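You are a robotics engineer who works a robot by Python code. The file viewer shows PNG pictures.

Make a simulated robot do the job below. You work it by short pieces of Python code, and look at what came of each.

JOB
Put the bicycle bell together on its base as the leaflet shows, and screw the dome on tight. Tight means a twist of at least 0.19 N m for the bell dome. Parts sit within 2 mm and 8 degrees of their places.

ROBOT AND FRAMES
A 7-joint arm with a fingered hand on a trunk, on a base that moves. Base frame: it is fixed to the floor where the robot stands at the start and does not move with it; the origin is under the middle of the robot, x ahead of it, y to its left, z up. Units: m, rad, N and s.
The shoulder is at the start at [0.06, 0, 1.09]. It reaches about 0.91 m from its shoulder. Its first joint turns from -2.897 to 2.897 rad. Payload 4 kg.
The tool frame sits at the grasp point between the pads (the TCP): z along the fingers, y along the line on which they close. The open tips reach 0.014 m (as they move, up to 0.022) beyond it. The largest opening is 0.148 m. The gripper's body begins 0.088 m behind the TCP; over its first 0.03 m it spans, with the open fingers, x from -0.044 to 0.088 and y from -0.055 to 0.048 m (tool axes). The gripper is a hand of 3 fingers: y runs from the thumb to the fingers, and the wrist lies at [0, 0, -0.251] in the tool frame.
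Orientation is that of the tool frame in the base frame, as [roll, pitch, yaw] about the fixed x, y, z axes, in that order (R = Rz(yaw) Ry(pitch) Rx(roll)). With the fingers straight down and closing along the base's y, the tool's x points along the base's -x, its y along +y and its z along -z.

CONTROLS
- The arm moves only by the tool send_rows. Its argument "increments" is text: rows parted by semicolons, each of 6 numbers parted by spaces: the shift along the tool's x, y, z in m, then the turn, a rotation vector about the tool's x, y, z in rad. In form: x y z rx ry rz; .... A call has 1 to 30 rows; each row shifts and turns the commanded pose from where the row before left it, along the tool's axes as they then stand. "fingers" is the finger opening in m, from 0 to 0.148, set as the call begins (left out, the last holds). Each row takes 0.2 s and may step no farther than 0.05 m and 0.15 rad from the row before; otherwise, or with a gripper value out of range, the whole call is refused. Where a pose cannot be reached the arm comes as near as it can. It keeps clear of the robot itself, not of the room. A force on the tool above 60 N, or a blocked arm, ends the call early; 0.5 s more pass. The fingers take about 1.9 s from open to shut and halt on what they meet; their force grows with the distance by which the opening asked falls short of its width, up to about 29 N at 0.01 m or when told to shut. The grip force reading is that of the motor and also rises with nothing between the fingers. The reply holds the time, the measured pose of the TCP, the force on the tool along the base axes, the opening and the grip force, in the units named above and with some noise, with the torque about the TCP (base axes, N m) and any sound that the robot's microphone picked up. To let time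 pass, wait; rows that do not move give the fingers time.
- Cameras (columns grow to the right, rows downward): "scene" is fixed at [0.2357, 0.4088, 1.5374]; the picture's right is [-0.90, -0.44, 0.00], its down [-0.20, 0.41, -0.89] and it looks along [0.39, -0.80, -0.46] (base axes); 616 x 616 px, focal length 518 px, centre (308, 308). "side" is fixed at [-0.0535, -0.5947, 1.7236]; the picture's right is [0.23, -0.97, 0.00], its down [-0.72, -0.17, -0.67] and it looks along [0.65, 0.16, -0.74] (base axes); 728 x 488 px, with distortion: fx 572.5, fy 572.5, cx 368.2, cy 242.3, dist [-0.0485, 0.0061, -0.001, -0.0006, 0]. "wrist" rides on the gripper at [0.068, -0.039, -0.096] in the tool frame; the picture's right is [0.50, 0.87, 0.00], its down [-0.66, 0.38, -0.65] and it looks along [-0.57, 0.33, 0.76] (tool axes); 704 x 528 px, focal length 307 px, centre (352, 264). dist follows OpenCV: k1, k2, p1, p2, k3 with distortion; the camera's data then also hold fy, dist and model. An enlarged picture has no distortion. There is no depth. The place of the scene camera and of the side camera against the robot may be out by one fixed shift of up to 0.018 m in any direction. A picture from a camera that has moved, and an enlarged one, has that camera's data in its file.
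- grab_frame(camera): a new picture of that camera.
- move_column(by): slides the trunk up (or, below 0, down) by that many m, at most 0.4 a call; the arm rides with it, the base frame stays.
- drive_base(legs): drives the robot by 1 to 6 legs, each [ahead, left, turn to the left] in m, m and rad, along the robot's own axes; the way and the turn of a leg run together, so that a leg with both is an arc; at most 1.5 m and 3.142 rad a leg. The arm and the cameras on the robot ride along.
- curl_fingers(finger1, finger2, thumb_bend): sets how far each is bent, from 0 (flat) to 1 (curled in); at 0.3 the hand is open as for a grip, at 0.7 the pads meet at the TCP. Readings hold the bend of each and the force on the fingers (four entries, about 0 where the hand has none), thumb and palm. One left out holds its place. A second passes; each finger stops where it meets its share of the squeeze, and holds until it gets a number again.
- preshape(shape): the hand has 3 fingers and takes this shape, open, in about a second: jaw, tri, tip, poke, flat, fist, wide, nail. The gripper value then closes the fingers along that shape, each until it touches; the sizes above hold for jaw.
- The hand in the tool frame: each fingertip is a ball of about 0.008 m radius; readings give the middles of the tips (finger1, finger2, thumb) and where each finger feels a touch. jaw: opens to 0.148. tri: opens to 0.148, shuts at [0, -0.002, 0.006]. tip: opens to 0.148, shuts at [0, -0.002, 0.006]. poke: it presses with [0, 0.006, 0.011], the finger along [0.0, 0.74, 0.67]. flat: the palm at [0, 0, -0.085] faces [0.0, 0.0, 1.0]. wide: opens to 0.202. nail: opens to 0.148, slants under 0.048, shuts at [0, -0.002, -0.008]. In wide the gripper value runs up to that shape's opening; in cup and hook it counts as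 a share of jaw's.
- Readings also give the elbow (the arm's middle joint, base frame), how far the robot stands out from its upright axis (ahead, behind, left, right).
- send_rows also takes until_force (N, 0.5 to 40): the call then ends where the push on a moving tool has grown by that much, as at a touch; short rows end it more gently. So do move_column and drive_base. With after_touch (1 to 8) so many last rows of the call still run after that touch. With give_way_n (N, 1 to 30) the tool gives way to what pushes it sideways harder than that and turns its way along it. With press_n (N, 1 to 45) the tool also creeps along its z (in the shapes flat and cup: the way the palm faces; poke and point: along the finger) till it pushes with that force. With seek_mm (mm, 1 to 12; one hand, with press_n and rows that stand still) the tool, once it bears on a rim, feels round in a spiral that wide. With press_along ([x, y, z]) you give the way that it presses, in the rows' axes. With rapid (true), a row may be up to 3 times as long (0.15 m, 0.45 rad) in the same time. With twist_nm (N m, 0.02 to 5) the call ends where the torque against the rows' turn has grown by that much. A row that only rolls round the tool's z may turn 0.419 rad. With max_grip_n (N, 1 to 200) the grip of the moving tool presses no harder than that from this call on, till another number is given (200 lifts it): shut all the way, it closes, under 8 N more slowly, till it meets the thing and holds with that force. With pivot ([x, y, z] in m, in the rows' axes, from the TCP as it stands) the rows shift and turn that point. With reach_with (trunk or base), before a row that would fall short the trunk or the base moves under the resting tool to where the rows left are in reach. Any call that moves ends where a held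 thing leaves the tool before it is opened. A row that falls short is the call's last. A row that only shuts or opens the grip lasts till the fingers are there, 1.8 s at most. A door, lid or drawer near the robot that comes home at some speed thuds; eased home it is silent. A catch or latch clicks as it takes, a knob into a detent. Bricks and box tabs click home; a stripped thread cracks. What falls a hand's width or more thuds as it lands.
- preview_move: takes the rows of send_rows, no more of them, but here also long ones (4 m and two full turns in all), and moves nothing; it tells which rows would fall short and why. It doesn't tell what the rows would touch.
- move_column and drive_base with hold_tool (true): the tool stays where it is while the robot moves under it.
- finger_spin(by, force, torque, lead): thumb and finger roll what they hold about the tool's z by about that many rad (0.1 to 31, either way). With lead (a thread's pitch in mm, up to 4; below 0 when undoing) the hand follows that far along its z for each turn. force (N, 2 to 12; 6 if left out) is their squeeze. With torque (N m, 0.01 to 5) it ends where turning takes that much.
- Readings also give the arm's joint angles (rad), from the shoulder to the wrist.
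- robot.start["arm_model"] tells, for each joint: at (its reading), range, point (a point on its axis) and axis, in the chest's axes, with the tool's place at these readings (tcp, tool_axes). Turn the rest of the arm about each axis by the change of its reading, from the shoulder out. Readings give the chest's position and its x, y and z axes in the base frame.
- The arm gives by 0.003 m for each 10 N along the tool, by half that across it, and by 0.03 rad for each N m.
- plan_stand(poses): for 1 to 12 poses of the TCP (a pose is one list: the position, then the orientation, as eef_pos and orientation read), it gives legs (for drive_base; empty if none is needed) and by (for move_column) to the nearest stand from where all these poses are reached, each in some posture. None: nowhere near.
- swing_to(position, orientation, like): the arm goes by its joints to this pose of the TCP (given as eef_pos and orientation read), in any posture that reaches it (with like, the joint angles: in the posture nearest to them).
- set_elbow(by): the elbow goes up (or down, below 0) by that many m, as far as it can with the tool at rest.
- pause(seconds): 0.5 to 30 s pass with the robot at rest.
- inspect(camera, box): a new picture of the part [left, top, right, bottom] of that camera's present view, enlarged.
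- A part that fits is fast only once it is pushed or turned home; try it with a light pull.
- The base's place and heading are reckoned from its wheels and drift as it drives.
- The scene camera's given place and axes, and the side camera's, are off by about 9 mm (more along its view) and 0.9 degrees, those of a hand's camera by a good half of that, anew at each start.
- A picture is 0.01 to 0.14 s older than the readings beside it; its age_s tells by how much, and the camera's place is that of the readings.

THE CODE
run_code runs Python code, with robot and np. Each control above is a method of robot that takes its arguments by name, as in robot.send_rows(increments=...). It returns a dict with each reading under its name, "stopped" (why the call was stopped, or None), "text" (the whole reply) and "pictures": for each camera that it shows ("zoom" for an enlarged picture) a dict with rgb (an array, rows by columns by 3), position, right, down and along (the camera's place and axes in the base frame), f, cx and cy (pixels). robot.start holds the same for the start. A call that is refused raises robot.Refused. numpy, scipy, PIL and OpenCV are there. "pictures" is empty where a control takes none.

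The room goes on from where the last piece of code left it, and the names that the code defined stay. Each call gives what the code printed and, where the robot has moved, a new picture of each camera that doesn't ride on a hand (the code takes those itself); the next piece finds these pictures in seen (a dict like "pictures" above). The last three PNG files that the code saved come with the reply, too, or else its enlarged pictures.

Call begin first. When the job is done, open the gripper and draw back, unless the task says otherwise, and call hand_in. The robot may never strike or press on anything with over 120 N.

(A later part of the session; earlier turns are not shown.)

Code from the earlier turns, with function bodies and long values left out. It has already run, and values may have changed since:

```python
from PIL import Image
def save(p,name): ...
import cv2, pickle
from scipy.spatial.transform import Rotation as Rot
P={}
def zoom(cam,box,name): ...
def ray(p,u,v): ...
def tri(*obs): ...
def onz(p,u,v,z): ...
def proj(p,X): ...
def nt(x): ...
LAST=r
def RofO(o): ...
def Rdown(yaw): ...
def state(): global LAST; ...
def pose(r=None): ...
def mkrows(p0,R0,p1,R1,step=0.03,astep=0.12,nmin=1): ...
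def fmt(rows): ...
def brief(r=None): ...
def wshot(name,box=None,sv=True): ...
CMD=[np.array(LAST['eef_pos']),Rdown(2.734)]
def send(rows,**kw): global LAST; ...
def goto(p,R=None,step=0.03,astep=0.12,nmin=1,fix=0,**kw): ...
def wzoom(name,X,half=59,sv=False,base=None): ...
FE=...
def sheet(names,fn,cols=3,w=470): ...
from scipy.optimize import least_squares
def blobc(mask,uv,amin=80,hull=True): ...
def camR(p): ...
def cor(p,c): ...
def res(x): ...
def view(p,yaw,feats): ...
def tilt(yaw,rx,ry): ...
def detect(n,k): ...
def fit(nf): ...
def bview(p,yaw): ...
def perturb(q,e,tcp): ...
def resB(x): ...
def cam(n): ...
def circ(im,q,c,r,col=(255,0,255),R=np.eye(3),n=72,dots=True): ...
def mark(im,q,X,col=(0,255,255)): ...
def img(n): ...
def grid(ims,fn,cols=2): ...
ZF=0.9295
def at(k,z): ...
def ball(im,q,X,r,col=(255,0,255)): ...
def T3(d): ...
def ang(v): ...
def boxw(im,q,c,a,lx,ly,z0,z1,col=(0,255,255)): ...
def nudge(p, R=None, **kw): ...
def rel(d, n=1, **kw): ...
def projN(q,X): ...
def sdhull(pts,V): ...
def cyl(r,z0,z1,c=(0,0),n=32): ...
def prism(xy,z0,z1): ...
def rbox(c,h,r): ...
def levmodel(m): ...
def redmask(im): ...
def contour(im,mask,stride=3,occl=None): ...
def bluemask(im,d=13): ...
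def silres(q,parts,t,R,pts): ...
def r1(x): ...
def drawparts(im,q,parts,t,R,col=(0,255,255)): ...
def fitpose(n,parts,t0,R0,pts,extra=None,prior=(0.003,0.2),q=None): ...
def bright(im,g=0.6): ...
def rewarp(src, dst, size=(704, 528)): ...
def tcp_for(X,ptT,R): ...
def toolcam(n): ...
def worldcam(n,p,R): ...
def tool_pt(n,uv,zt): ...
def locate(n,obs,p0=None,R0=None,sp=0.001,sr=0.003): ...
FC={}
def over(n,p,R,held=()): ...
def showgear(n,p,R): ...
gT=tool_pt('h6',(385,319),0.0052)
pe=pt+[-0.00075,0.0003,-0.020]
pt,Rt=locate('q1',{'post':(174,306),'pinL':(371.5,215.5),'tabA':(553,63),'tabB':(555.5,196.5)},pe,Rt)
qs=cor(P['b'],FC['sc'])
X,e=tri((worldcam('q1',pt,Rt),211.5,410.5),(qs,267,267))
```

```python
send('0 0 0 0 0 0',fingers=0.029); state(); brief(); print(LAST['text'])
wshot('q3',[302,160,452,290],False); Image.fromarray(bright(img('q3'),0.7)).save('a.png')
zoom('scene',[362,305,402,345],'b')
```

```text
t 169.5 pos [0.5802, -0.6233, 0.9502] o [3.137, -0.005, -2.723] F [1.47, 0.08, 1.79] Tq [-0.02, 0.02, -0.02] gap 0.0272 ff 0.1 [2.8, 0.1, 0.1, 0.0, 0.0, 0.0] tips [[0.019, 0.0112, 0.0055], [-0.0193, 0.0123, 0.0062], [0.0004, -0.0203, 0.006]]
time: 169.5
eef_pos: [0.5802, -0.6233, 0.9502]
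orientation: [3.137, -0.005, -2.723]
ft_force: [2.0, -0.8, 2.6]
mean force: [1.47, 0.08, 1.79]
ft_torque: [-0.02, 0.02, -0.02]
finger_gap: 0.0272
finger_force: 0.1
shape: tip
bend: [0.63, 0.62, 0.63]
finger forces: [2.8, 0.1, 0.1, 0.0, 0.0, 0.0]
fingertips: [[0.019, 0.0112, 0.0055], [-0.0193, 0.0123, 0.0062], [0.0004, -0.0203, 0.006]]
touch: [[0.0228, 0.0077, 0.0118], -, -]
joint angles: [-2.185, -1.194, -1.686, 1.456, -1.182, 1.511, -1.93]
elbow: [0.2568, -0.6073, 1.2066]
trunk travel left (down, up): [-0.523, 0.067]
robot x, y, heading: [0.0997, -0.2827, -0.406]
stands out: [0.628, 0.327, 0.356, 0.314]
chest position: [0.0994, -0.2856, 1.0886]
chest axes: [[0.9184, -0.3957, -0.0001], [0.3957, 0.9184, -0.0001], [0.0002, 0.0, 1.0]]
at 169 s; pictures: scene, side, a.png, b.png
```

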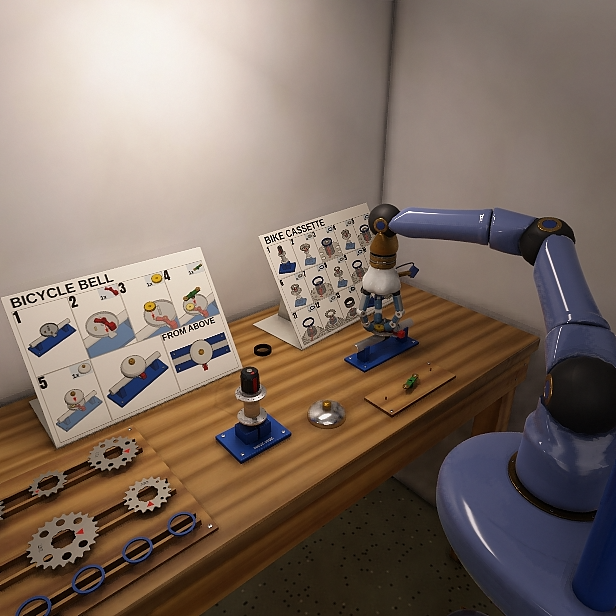

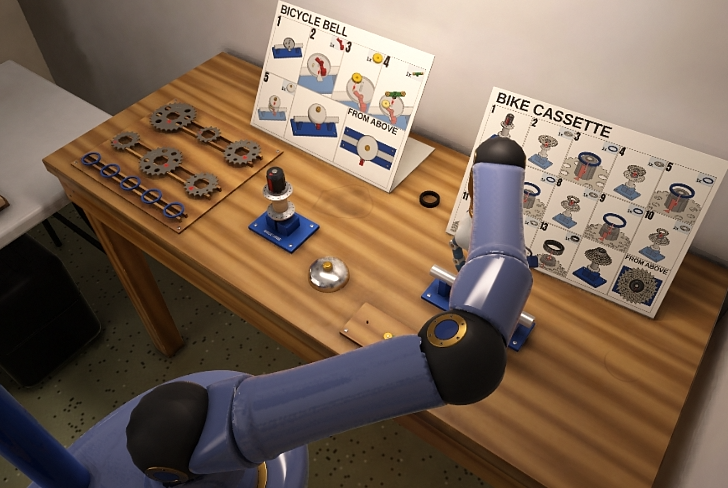

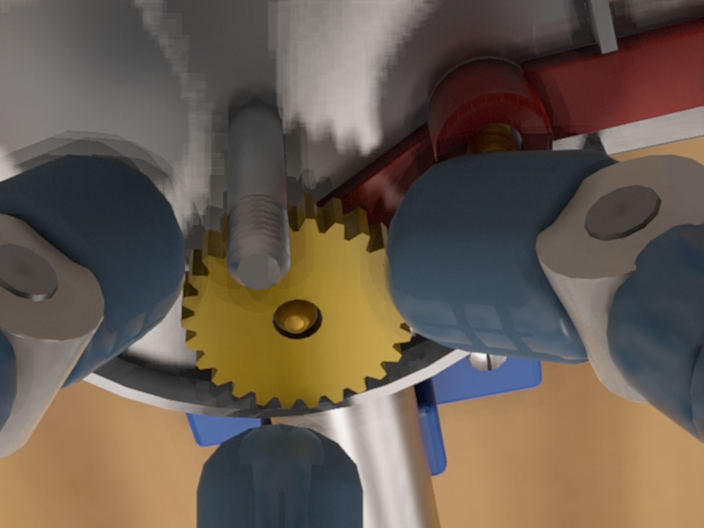

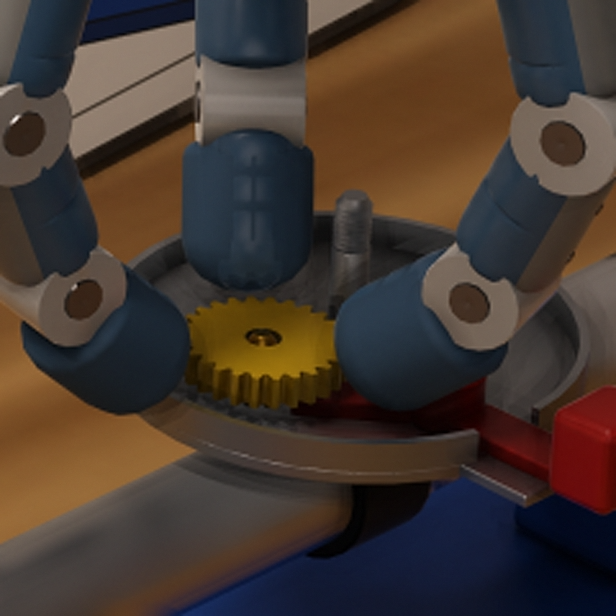

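```python
rel([0,0,0.012],6); rel([0,0,0.025],4); send('0 0 0 0 0 0',fingers=0.07); state(); brief()
wshot('q4',[312,100,532,265],False); Image.fromarray(cv2.resize(over('q4',CMD[0],CMD[1]),None,fx=2,fy=2,interpolation=cv2.INTER_CUBIC)).save('a.png')
zoom('scene',[362,305,412,355],'b')
```

```text
t 173.8 pos [0.5791, -0.6239, 0.9874] o [3.137, -0.003, -2.723] F [0.0, 0.68, 0.12] Tq [0.02, 0.01, -0.03] gap 0.0692 ff 0.1 [0.0, 0.1, 0.0, 0.0, 0.0, 0.1] tips [[0.0359, 0.0213, 0.0057], [-0.0369, 0.0217, 0.0061], [0.0004, -0.0432, 0.0063]]
at 174 s; pictures: scene, side, a.png, b.png
```

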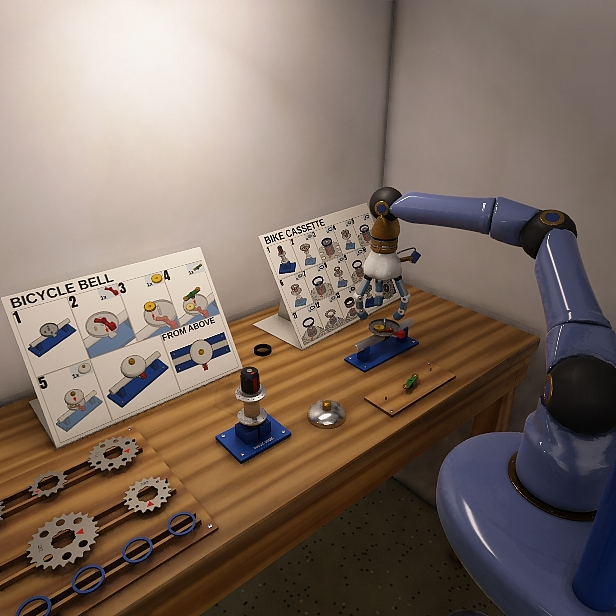

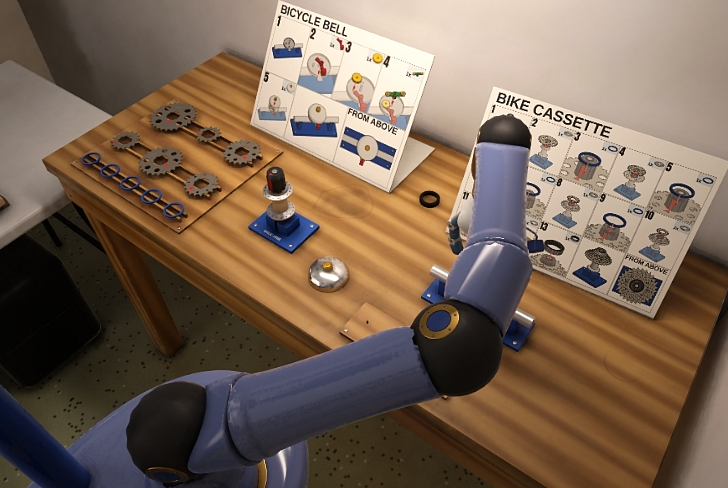

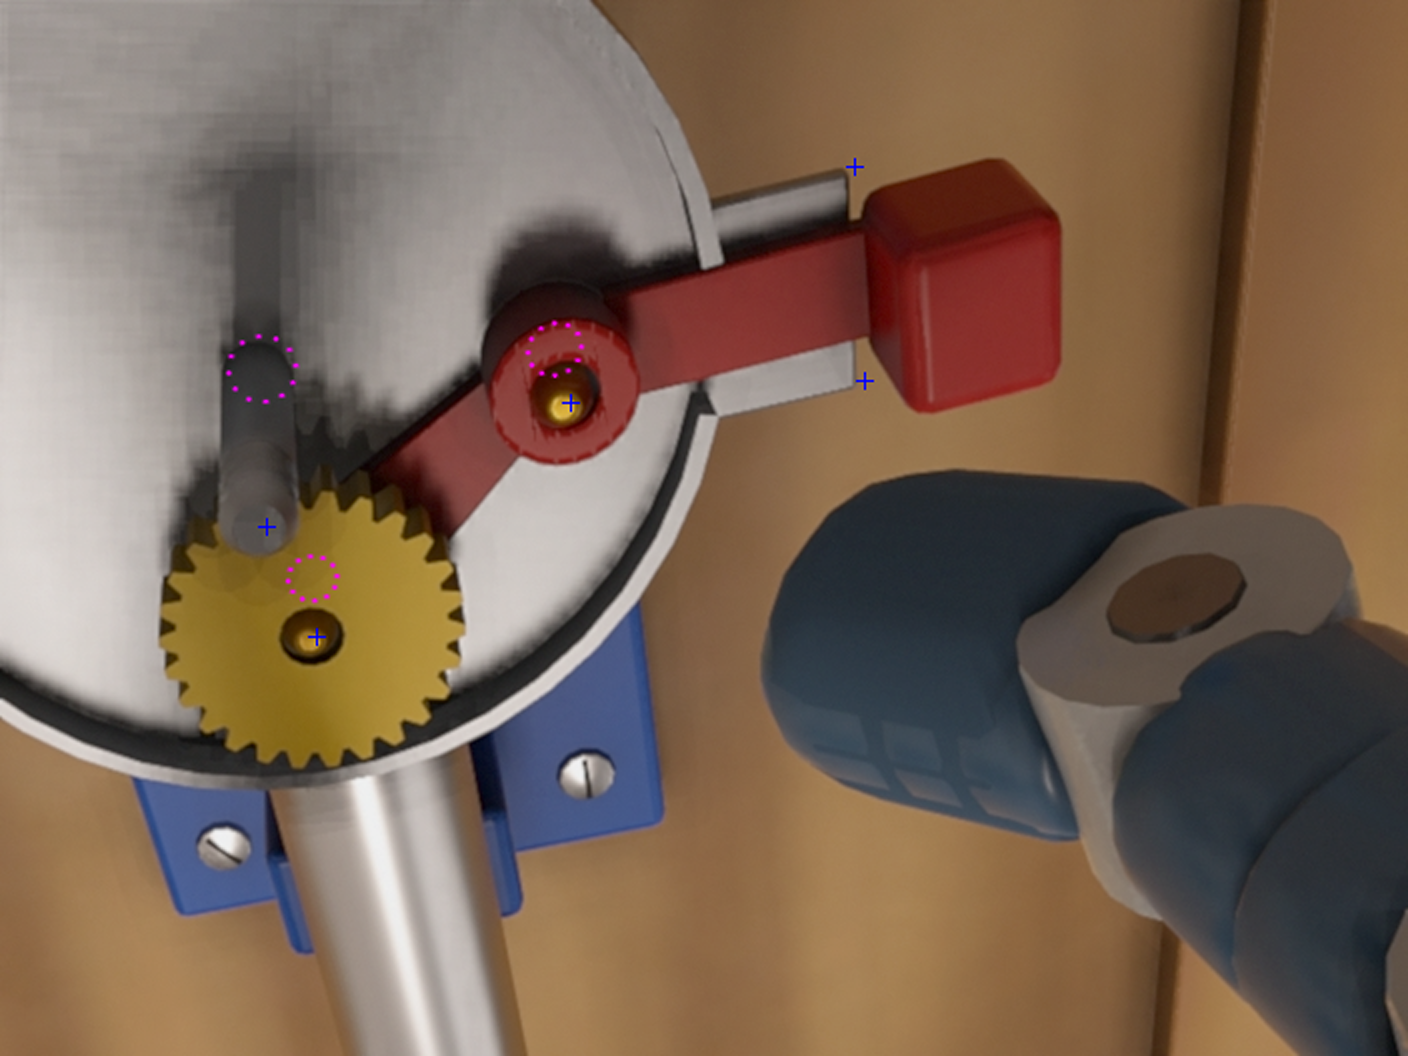

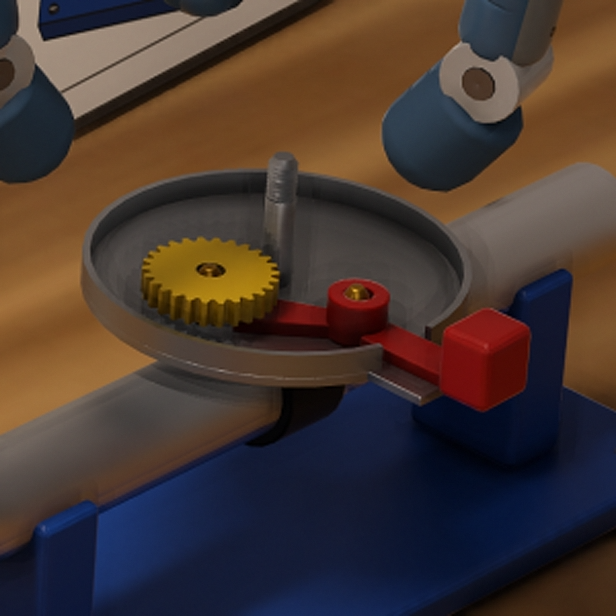

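```python
pt,Rt=locate('q4',{'post':(130,264),'pinG':(155.5,320),'pinL':(282,203.5),'tabA':(422.5,85),'tabB':(427.5,193)},CMD[0],CMD[1])
q=worldcam('q4',pt,Rt); h=onz(q,281.5,195.5,ZF+0.0082); pd=onz(q,490,159,ZF+0.0137); print('lever dir',ang(pd-h),np.linalg.norm((pd-h)[:2]),h-FE['pinL'])
aS=np.radians(82.07); RS=Rdown(aS)
sT=np.array([0,-0.0035,0.0023])
goto(np.r_[CMD[0][:2],1.01])
tg=tcp_for(FE['strk'],sT,RS); print(tg)
goto(np.r_[tg[:2],1.0],RS,fingers=0.046); goto(tg+[0,0,0.022],RS,step=0.015); state(); brief()
def showstrk(n,p,R):
    q=worldcam(n,p,R); im=bright(img(n),0.7); circ(im,q,FE['strk'],0.007,n=24); circ(im,q,FE['strk'],0.003,n=12); mark(im,q,FE['w1'],(0,0,255)); mark(im,q,FE['w2'],(0,0,255)); return im
wshot('s0',[252,130,492,330],False); Image.fromarray(cv2.resize(showstrk('s0',CMD[0],CMD[1]),None,fx=2,fy=2,interpolation=cv2.INTER_CUBIC)).save('a.png')
zoom('scene',[380,345,440,405],'b')
```

```text
locate q4 dp [-0.57 -0.04  0.34] dr [-0.9  2.1 -0.5] res [-0.1  0.6 -0.4 -0.5 -0.2 -0.6  0.4  1.1  0.3 -0.8]
lever dir 158.39643450966574 0.030951826145176223 [-0.0003 -0.     -0.0024]
[ 0.467  -0.521   0.8856]
t 180.9 pos [0.4673, -0.5216, 0.9078] o [3.139, -0.001, 1.433] F [0.28, -0.22, -0.16] Tq [0.03, 0.0, -0.01] gap 0.0453 ff 0.0 [0.0, 0.1, 0.0, 0.0, 0.1, 0.1] tips [[0.0278, 0.0159, 0.006], [-0.0267, 0.0152, 0.0054], [0.0002, -0.0316, 0.0055]]
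at 181 s; pictures: scene, side, a.png, b.png
```

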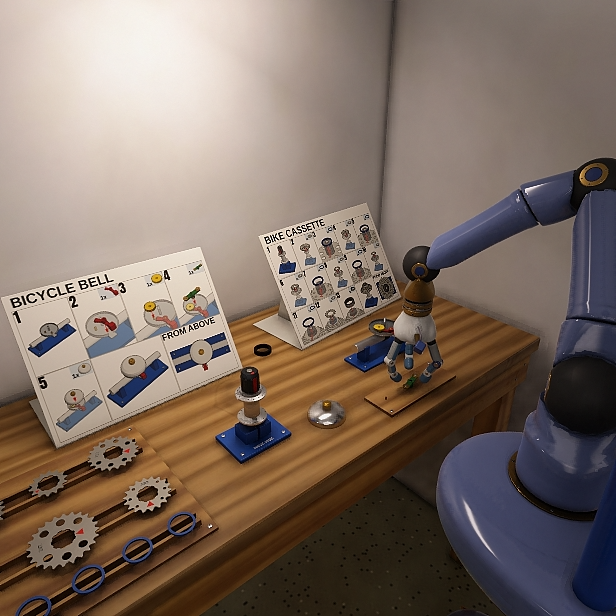

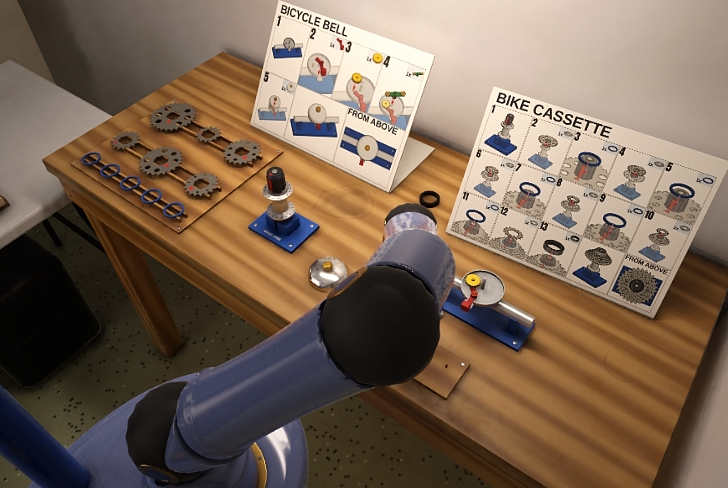

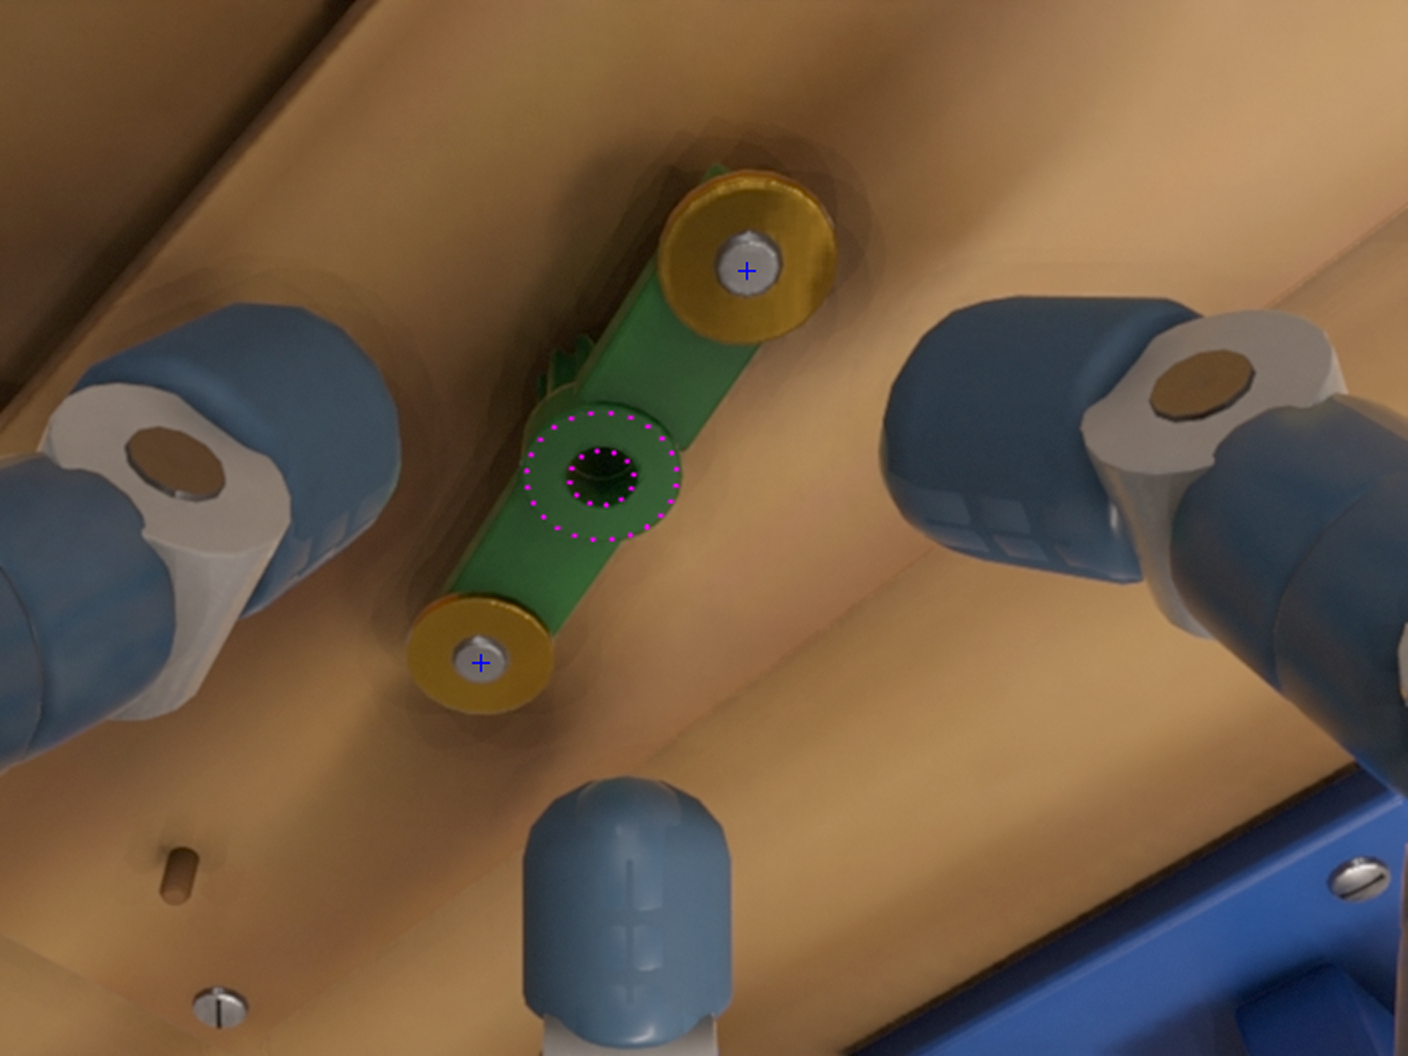

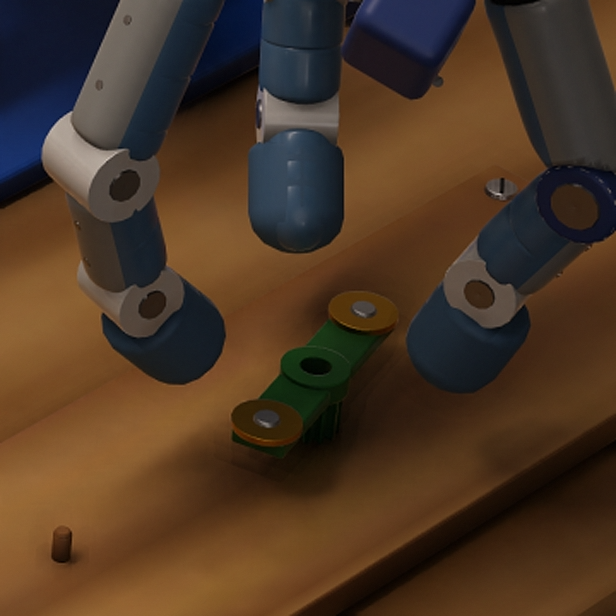

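```python
rel([0,0,-0.022],11,until_force=2.5); state(); brief()
wshot('s1',[252,150,492,350],False); Image.fromarray(cv2.resize(showstrk('s1',CMD[0],CMD[1]),None,fx=2,fy=2,interpolation=cv2.INTER_CUBIC)).save('a.png')
zoom('scene',[385,355,435,405],'b')
```

```text
t 183.9 pos [0.4674, -0.5207, 0.8854] o [3.139, -0.001, 1.433] F [0.17, 0.09, -0.01] Tq [0.02, 0.01, -0.01] gap 0.0453 ff 0.1 [0.0, 0.1, 0.0, 0.0, 0.1, 0.0] tips [[0.0278, 0.0159, 0.006], [-0.0267, 0.0152, 0.0054], [0.0002, -0.0316, 0.0055]]
at 184 s; pictures: scene, side, a.png, b.png
```

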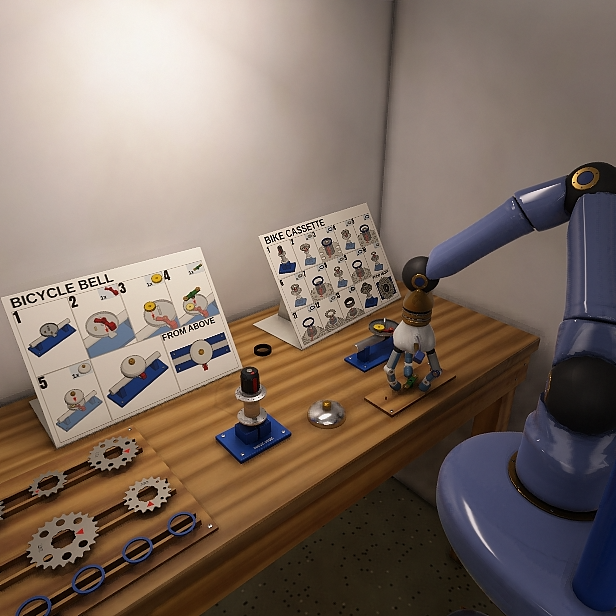

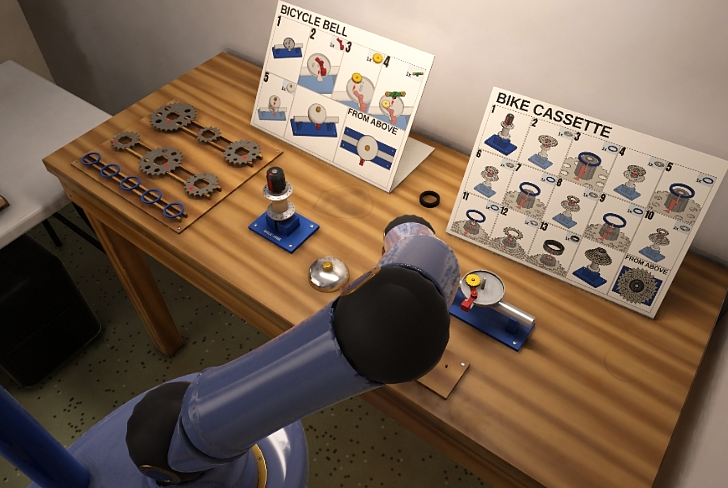

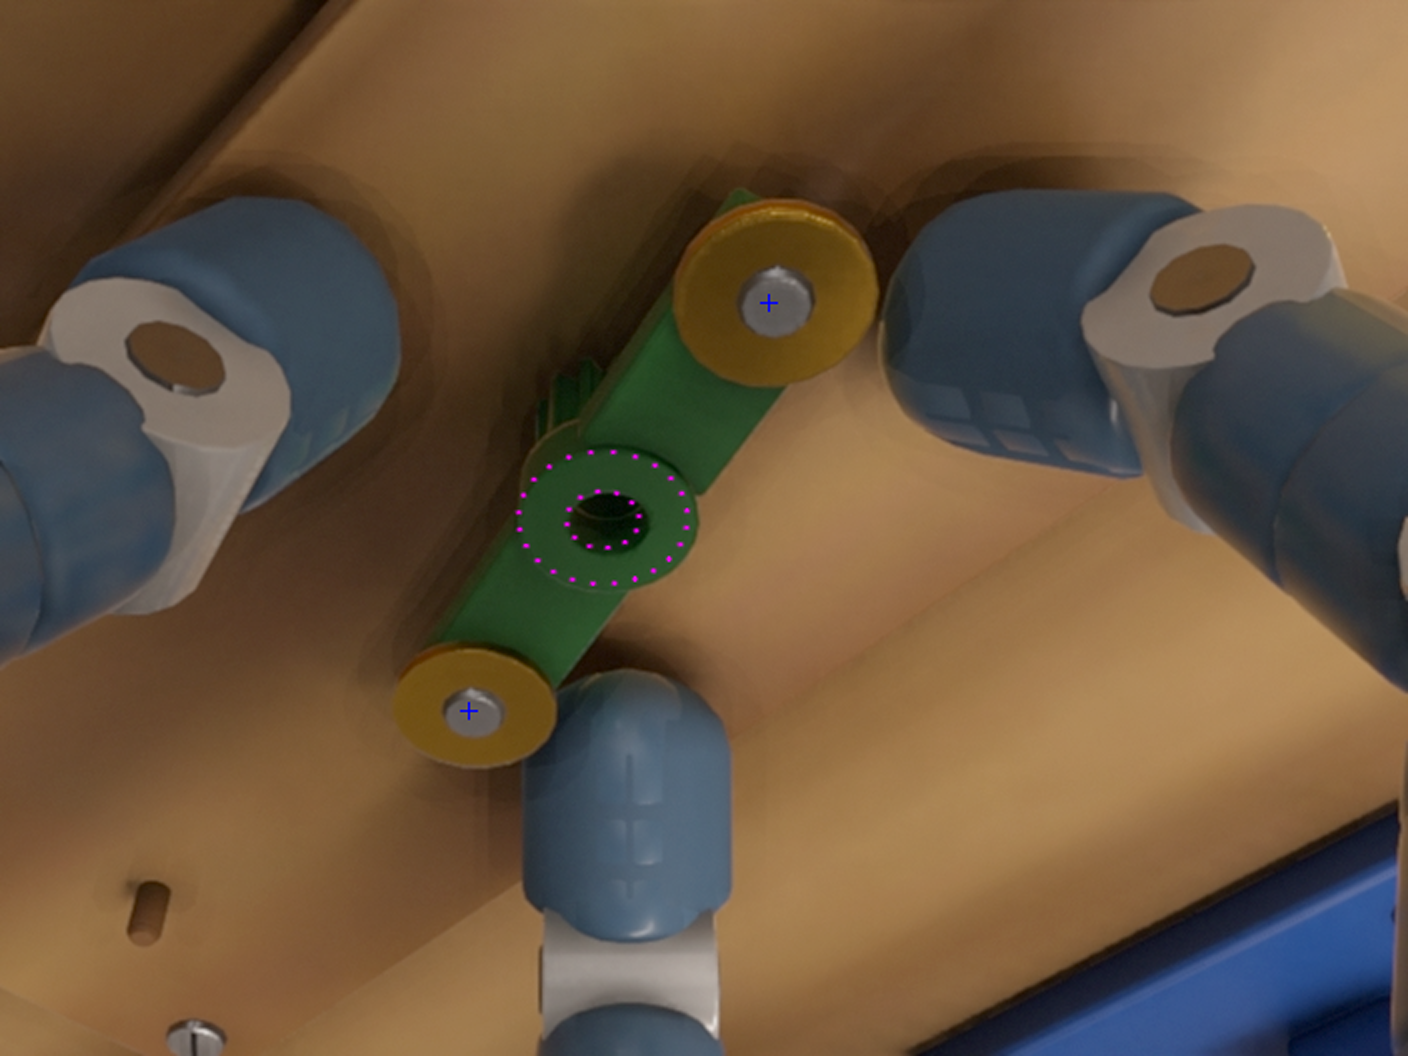

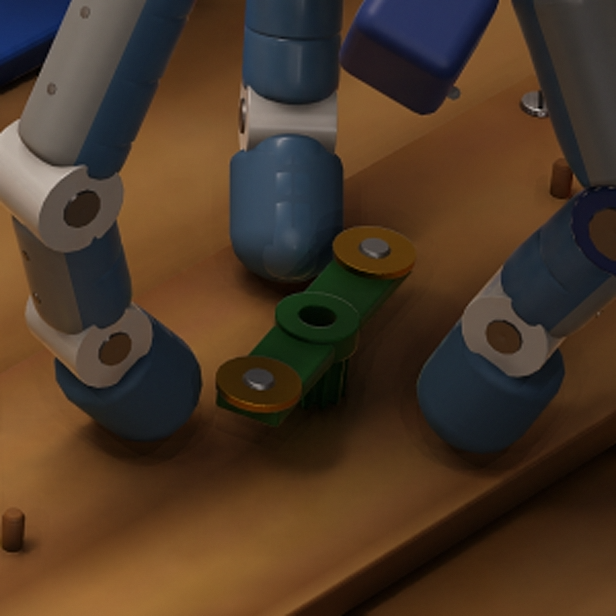

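```python
send('0 0 0 0 0 0',fingers=0.030,max_grip_n=6); state(); brief(); print(LAST.get('touch'))
wshot('s2',[272,170,472,320],False)
send('0 0 0 0 0 0',fingers=0.0,max_grip_n=6); state(); state(); brief(); print(LAST.get('touch'))
wshot('s3',[272,170,472,320],False)
grid([showstrk(n,CMD[0],CMD[1]) for n in ['s2','s3']],'a.png')
zoom('scene',[385,355,435,405],'b')
```

```text
t 185.3 pos [0.4674, -0.5207, 0.8854] o [3.139, -0.001, 1.433] F [0.3, 0.04, -0.26] Tq [-0.04, 0.0, -0.02] gap 0.0302 ff 0.1 [0.0, 0.0, 0.0, 0.0, 0.1, 0.1] tips [[0.02, 0.0102, 0.006], [-0.0192, 0.0112, 0.0059], [0.0003, -0.0224, 0.0061]]
None
t 187.5 pos [0.4674, -0.5207, 0.8854] o [3.139, -0.001, 1.433] F [0.0, -0.1, -0.09] Tq [-0.01, 0.04, -0.02] gap 0.0152 ff 5.6 [2.9, 3.2, 0.1, 0.0, 4.1, 0.0] tips [[0.0086, 0.006, 0.0041], [-0.0086, 0.006, 0.004], [0.0, -0.0155, 0.0054]]
[[0.0061, 0.0013, 0.0027], [-0.0073, 0.0007, 0.0009], [0.0005, -0.0095, 0.0009]]
at 187 s; pictures: scene, side, a.png, b.png
```

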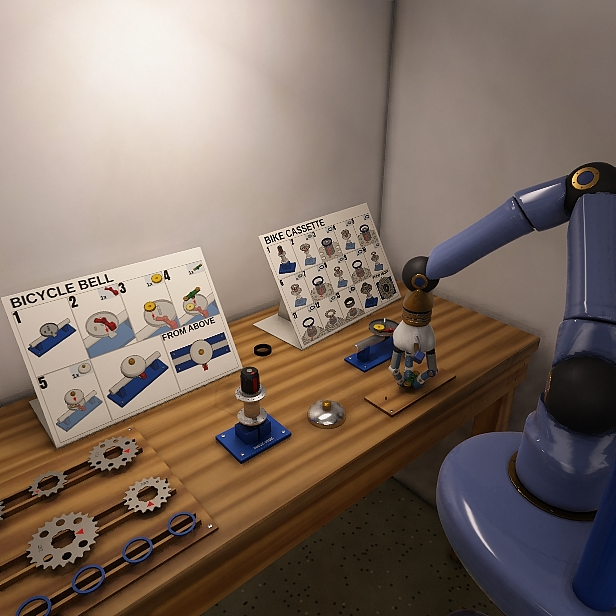

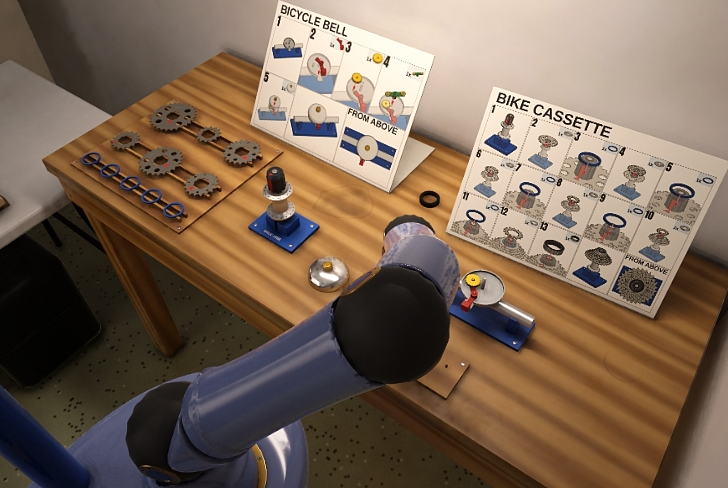

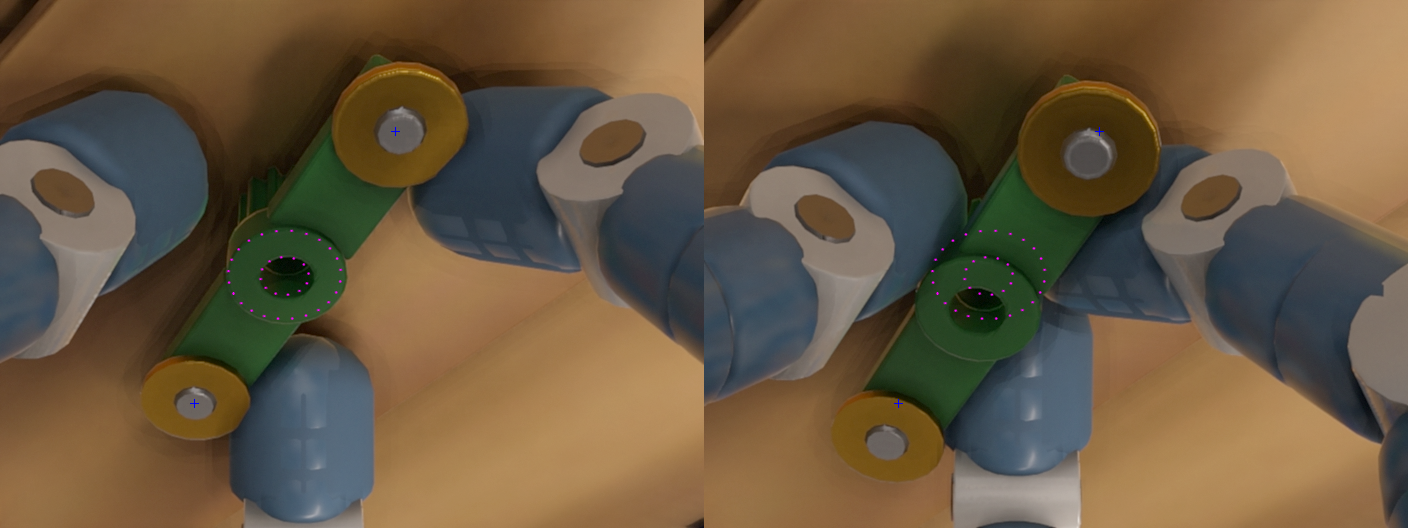

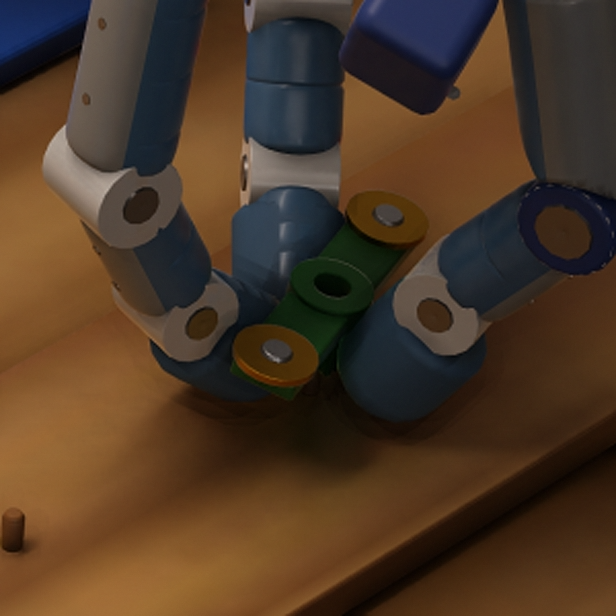

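```python
pt,Rt=locate('s2',{'w1':(400.5,131.5),'w2':(195.5,404.5),'strk':(287.5,277)},CMD[0],CMD[1])
qw=worldcam('s3',pt,Rt); qs=cor(P['b'],FC['sc'])
for k,a,b in [('w1',(386,157),(277,350)),('w2',(183,442),(388.5,214.5)),('hub',(274.5,310),(332.5,285))]:
    X,e=tri((qw,*a),(qs,*b)); print(k,X,e,Rt.T@(X-pt))
state(); brief(); print(LAST.get('touch'))
wshot('s4',[292,180,432,320],False)
Image.fromarray(cv2.resize(bright(img('s4'),0.6),None,fx=2,fy=2,interpolation=cv2.INTER_CUBIC)).save('a.png')
```

```text
locate s2 dp [-0.14 -0.59 -0.76] dr [-0.8  0.1  3.7] res [-0.6 -0.1  0.7  0.3  0.  -0.1]
w1 [ 0.4641 -0.4956  0.8919] [0.00018, 0.00018] [ 0.0253 -0.0062 -0.0071]
w2 [ 0.4581 -0.5433  0.8931] [0.0002, 0.0002] [-0.0228 -0.0057 -0.0083]
hub [ 0.4612 -0.5194  0.8917] [0.00017, 0.00017] [ 0.0014 -0.0059 -0.0069]
t 188.0 pos [0.4674, -0.5207, 0.8854] o [3.139, -0.001, 1.433] F [-0.16, -0.04, 0.29] Tq [0.01, 0.03, -0.02] gap 0.0133 ff 6.5 [3.3, 3.3, 0.1, 0.1, 4.9, 0.1] tips [[0.0086, 0.006, 0.0041], [-0.0086, 0.006, 0.004], [0.0002, -0.0152, 0.0056]]
[[0.0056, 0.0015, 0.0033], [-0.0078, 0.0021, 0.002], [-0.0001, -0.0104, 0.003]]
at 188 s; pictures: scene, side, a.png
```

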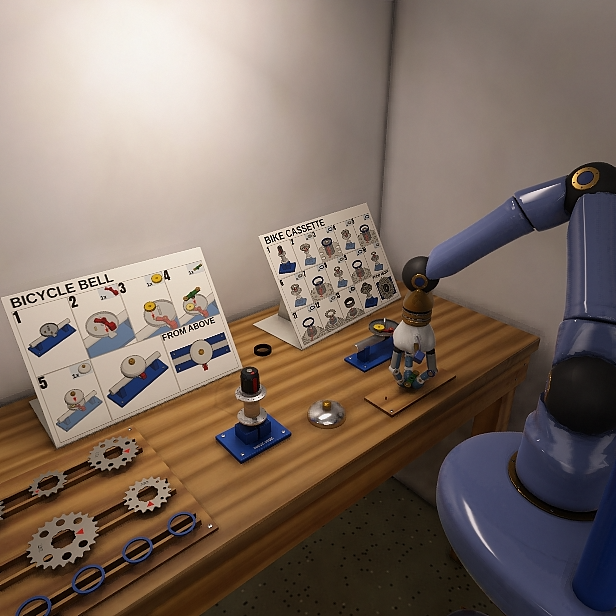

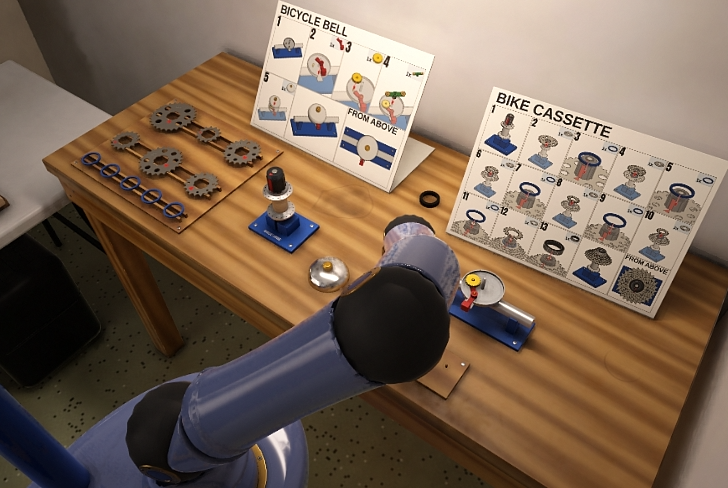

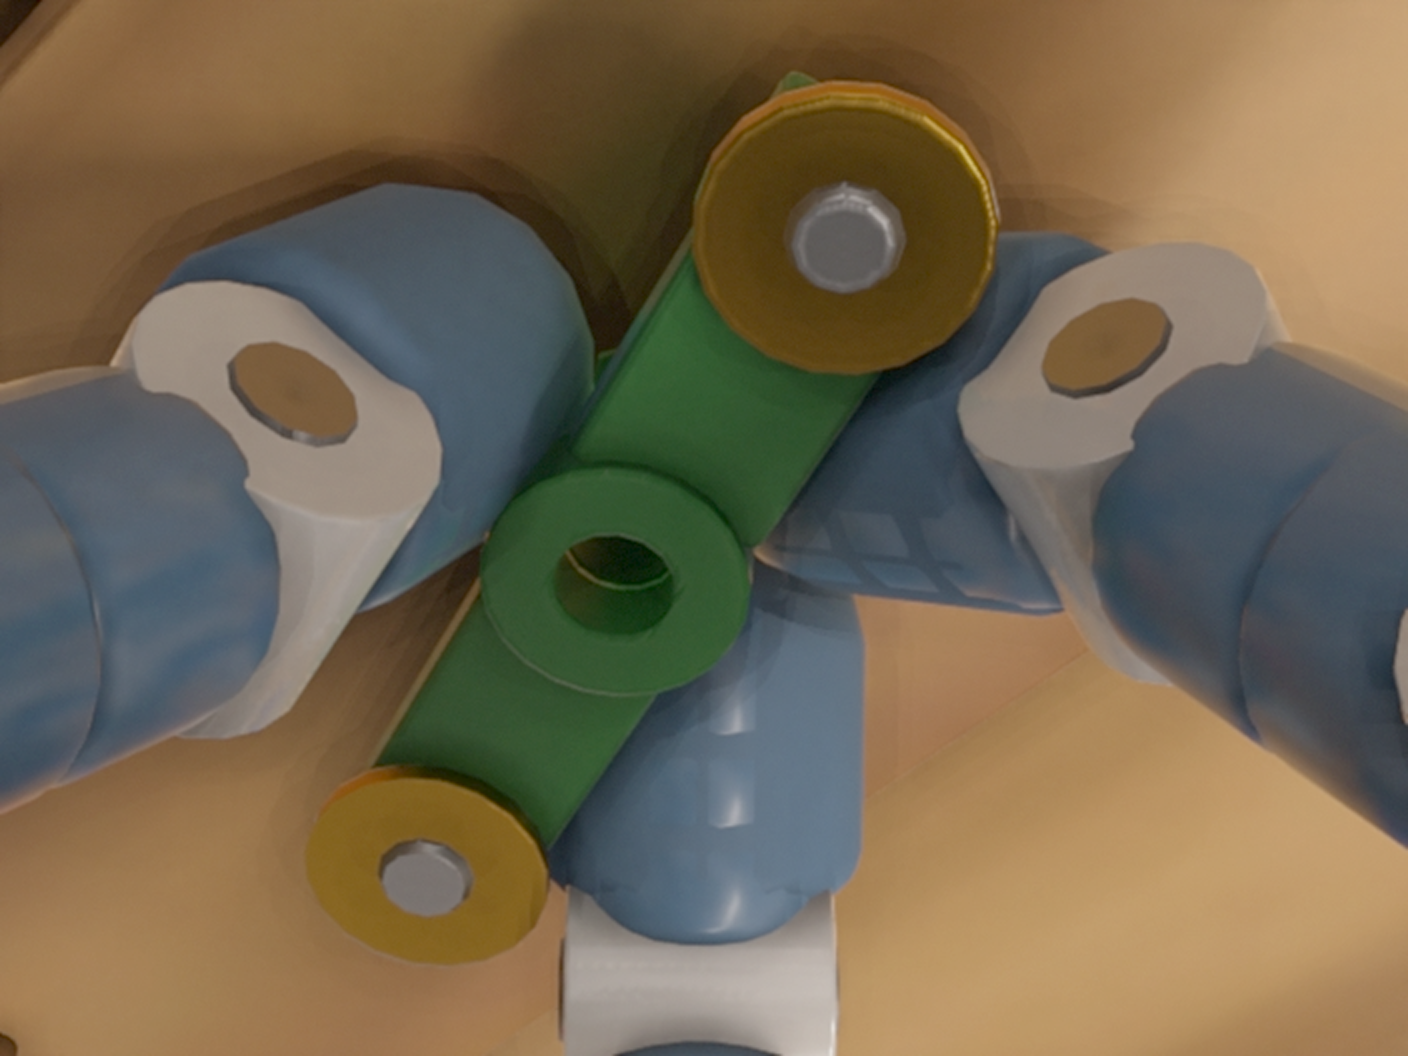

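```python
rel([0,0,0.012],6); state(); state(); brief(); pe=pt+[0,0,0.012]
wshot('s5',[292,180,432,320],False); zoom('scene',[394,357,426,389],'sz')
from scipy.ndimage import map_coordinates
# striker model: origin at the hub's top centre, +x toward w1, z up
SM=dict(L=0.02455,rw=0.0071,zw=0.0003,rh=0.0073,ri=0.0032,zr=0.0012,rr=0.0019)
def scircles(m=SM): return [((0,0,0),m['rh']),((0,0,0),m['ri']),((m['L'],0,m['zw']),m['rw']),((-m['L'],0,m['zw']),m['rw'])]
def cpts(c,r,n=48):
    a=np.linspace(0,2*np.pi,n,endpoint=False); return np.array(c)+r*np.c_[np.cos(a),np.sin(a),0*a]
def edgefit(vs,circles,t,R,pts=(),rng=(6,4,2.5),free_r=True):
    rs=np.array([r for c,r in circles])
    for w in rng:
        D=[]
        for q,im,wt in vs:
            g=cv2.GaussianBlur(np.sqrt(im.astype(np.float32)),(0,0),1.0)
            for ci,(c,r) in enumerate(circles):
                X=cpts(c,rs[ci]); u=projN(q,t+X@R.T); tg=np.roll(u,-1,0)-np.roll(u,1,0); nn=np.c_[tg[:,1],-tg[:,0]]; nn/=np.linalg.norm(nn,axis=1)[:,None]
                ss=np.arange(-w-1,w+1.01,0.25); S=u[:,None]+ss[None,:,None]*nn[:,None]-0.5
                V=np.stack([map_coordinates(g[...,k],[S[...,1],S[...,0]],order=1,mode='nearest') for k in range(3)],-1)
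                G=np.linalg.norm(V[:,8:]-V[:,:-8],axis=-1); j=G.argmax(1); gm=G.max(1); ok=(j>0)&(j<G.shape[1]-1)&(gm>0.35)
                D.append((q,ci,ok,u+ss[j+4][:,None]*nn,nn,wt))
        def f(x):
            t2=t+x[:3];R2=Rot.from_rotvec(x[3:6]).as_matrix()@R; out=[]
            for q,ci,ok,e,nn,wt in D:
                out.append(wt*(((projN(q,t2+cpts(circles[ci][0],rs[ci]+x[6+ci])@R2.T)-e)*nn).sum(1))[ok])
            for q,X,uv,wt in pts: out.append(wt*(proj(q,t2+R2@np.array(X))-np.array(uv)))
            out.append((rs+x[6:]-np.array([r for c,r in circles]))/(0.0001 if free_r else 0.00001))
            return np.concatenate(out)
        s=least_squares(f,np.zeros(6+len(circles)),loss='cauchy',f_scale=0.7,x_scale=[.0003]*3+[.02]*3+[.0001]*len(circles))
        t=t+s.x[:3];R=Rot.from_rotvec(s.x[3:6]).as_matrix()@R; rs=rs+s.x[6:]
    ims=[]
    for q,im,wt in vs:
        im=bright(im,0.65)
        for (c,r),rr in zip(circles,rs): circ(im,q,t+R@np.array(c),rr,R=R,n=28)
        ims.append(im)
    return t,R,rs,ims
# level reference first
t_,R_,rs,ims0=edgefit([(worldcam('s2',pt,Rt),img('s2'),1)],scircles(),FE['strk'],Rot.from_euler('z',aS).as_matrix()); print('level',t_,Rot.from_matrix(R_).as_euler('xyz',degrees=True),rs)
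t0=pe+Rt@np.array([0.0014,-0.0059,-0.0069]); R0=Rot.from_euler('xyz',[-12,1.4,82.8],degrees=True).as_matrix()
tS,RSt,rs,ims=edgefit([(worldcam('s5',pe,Rt),img('s5'),1),(cor(P['sz'],FC['sc']),img('sz'),0.5)],scircles(),t0,R0,rng=(12,8,5,3))
print(tS,Rot.from_matrix(RSt).as_euler('xyz',degrees=True),rs)
grid(ims0+ims,'a.png')
```

```text
t 190.4 pos [0.4679, -0.5208, 0.8969] o [3.139, -0.001, 1.433] F [-0.11, 0.34, 0.21] Tq [0.03, -0.02, -0.01] gap 0.0134 ff 6.3 [3.3, 3.5, 0.0, 0.0, 4.8, 0.1] tips [[0.0086, 0.006, 0.0041], [-0.0086, 0.006, 0.004], [0.0002, -0.0152, 0.0056]]
level [ 0.4639 -0.5216  0.8821] [-1.0285  0.944  81.4915] [0.0076 0.0033 0.0075 0.0075]
[ 0.4616 -0.5203  0.9028] [-9.0653  1.4275 83.3478] [0.0075 0.0033 0.0075 0.0075]
at 190 s; pictures: scene, side, sz.png, a.png
```

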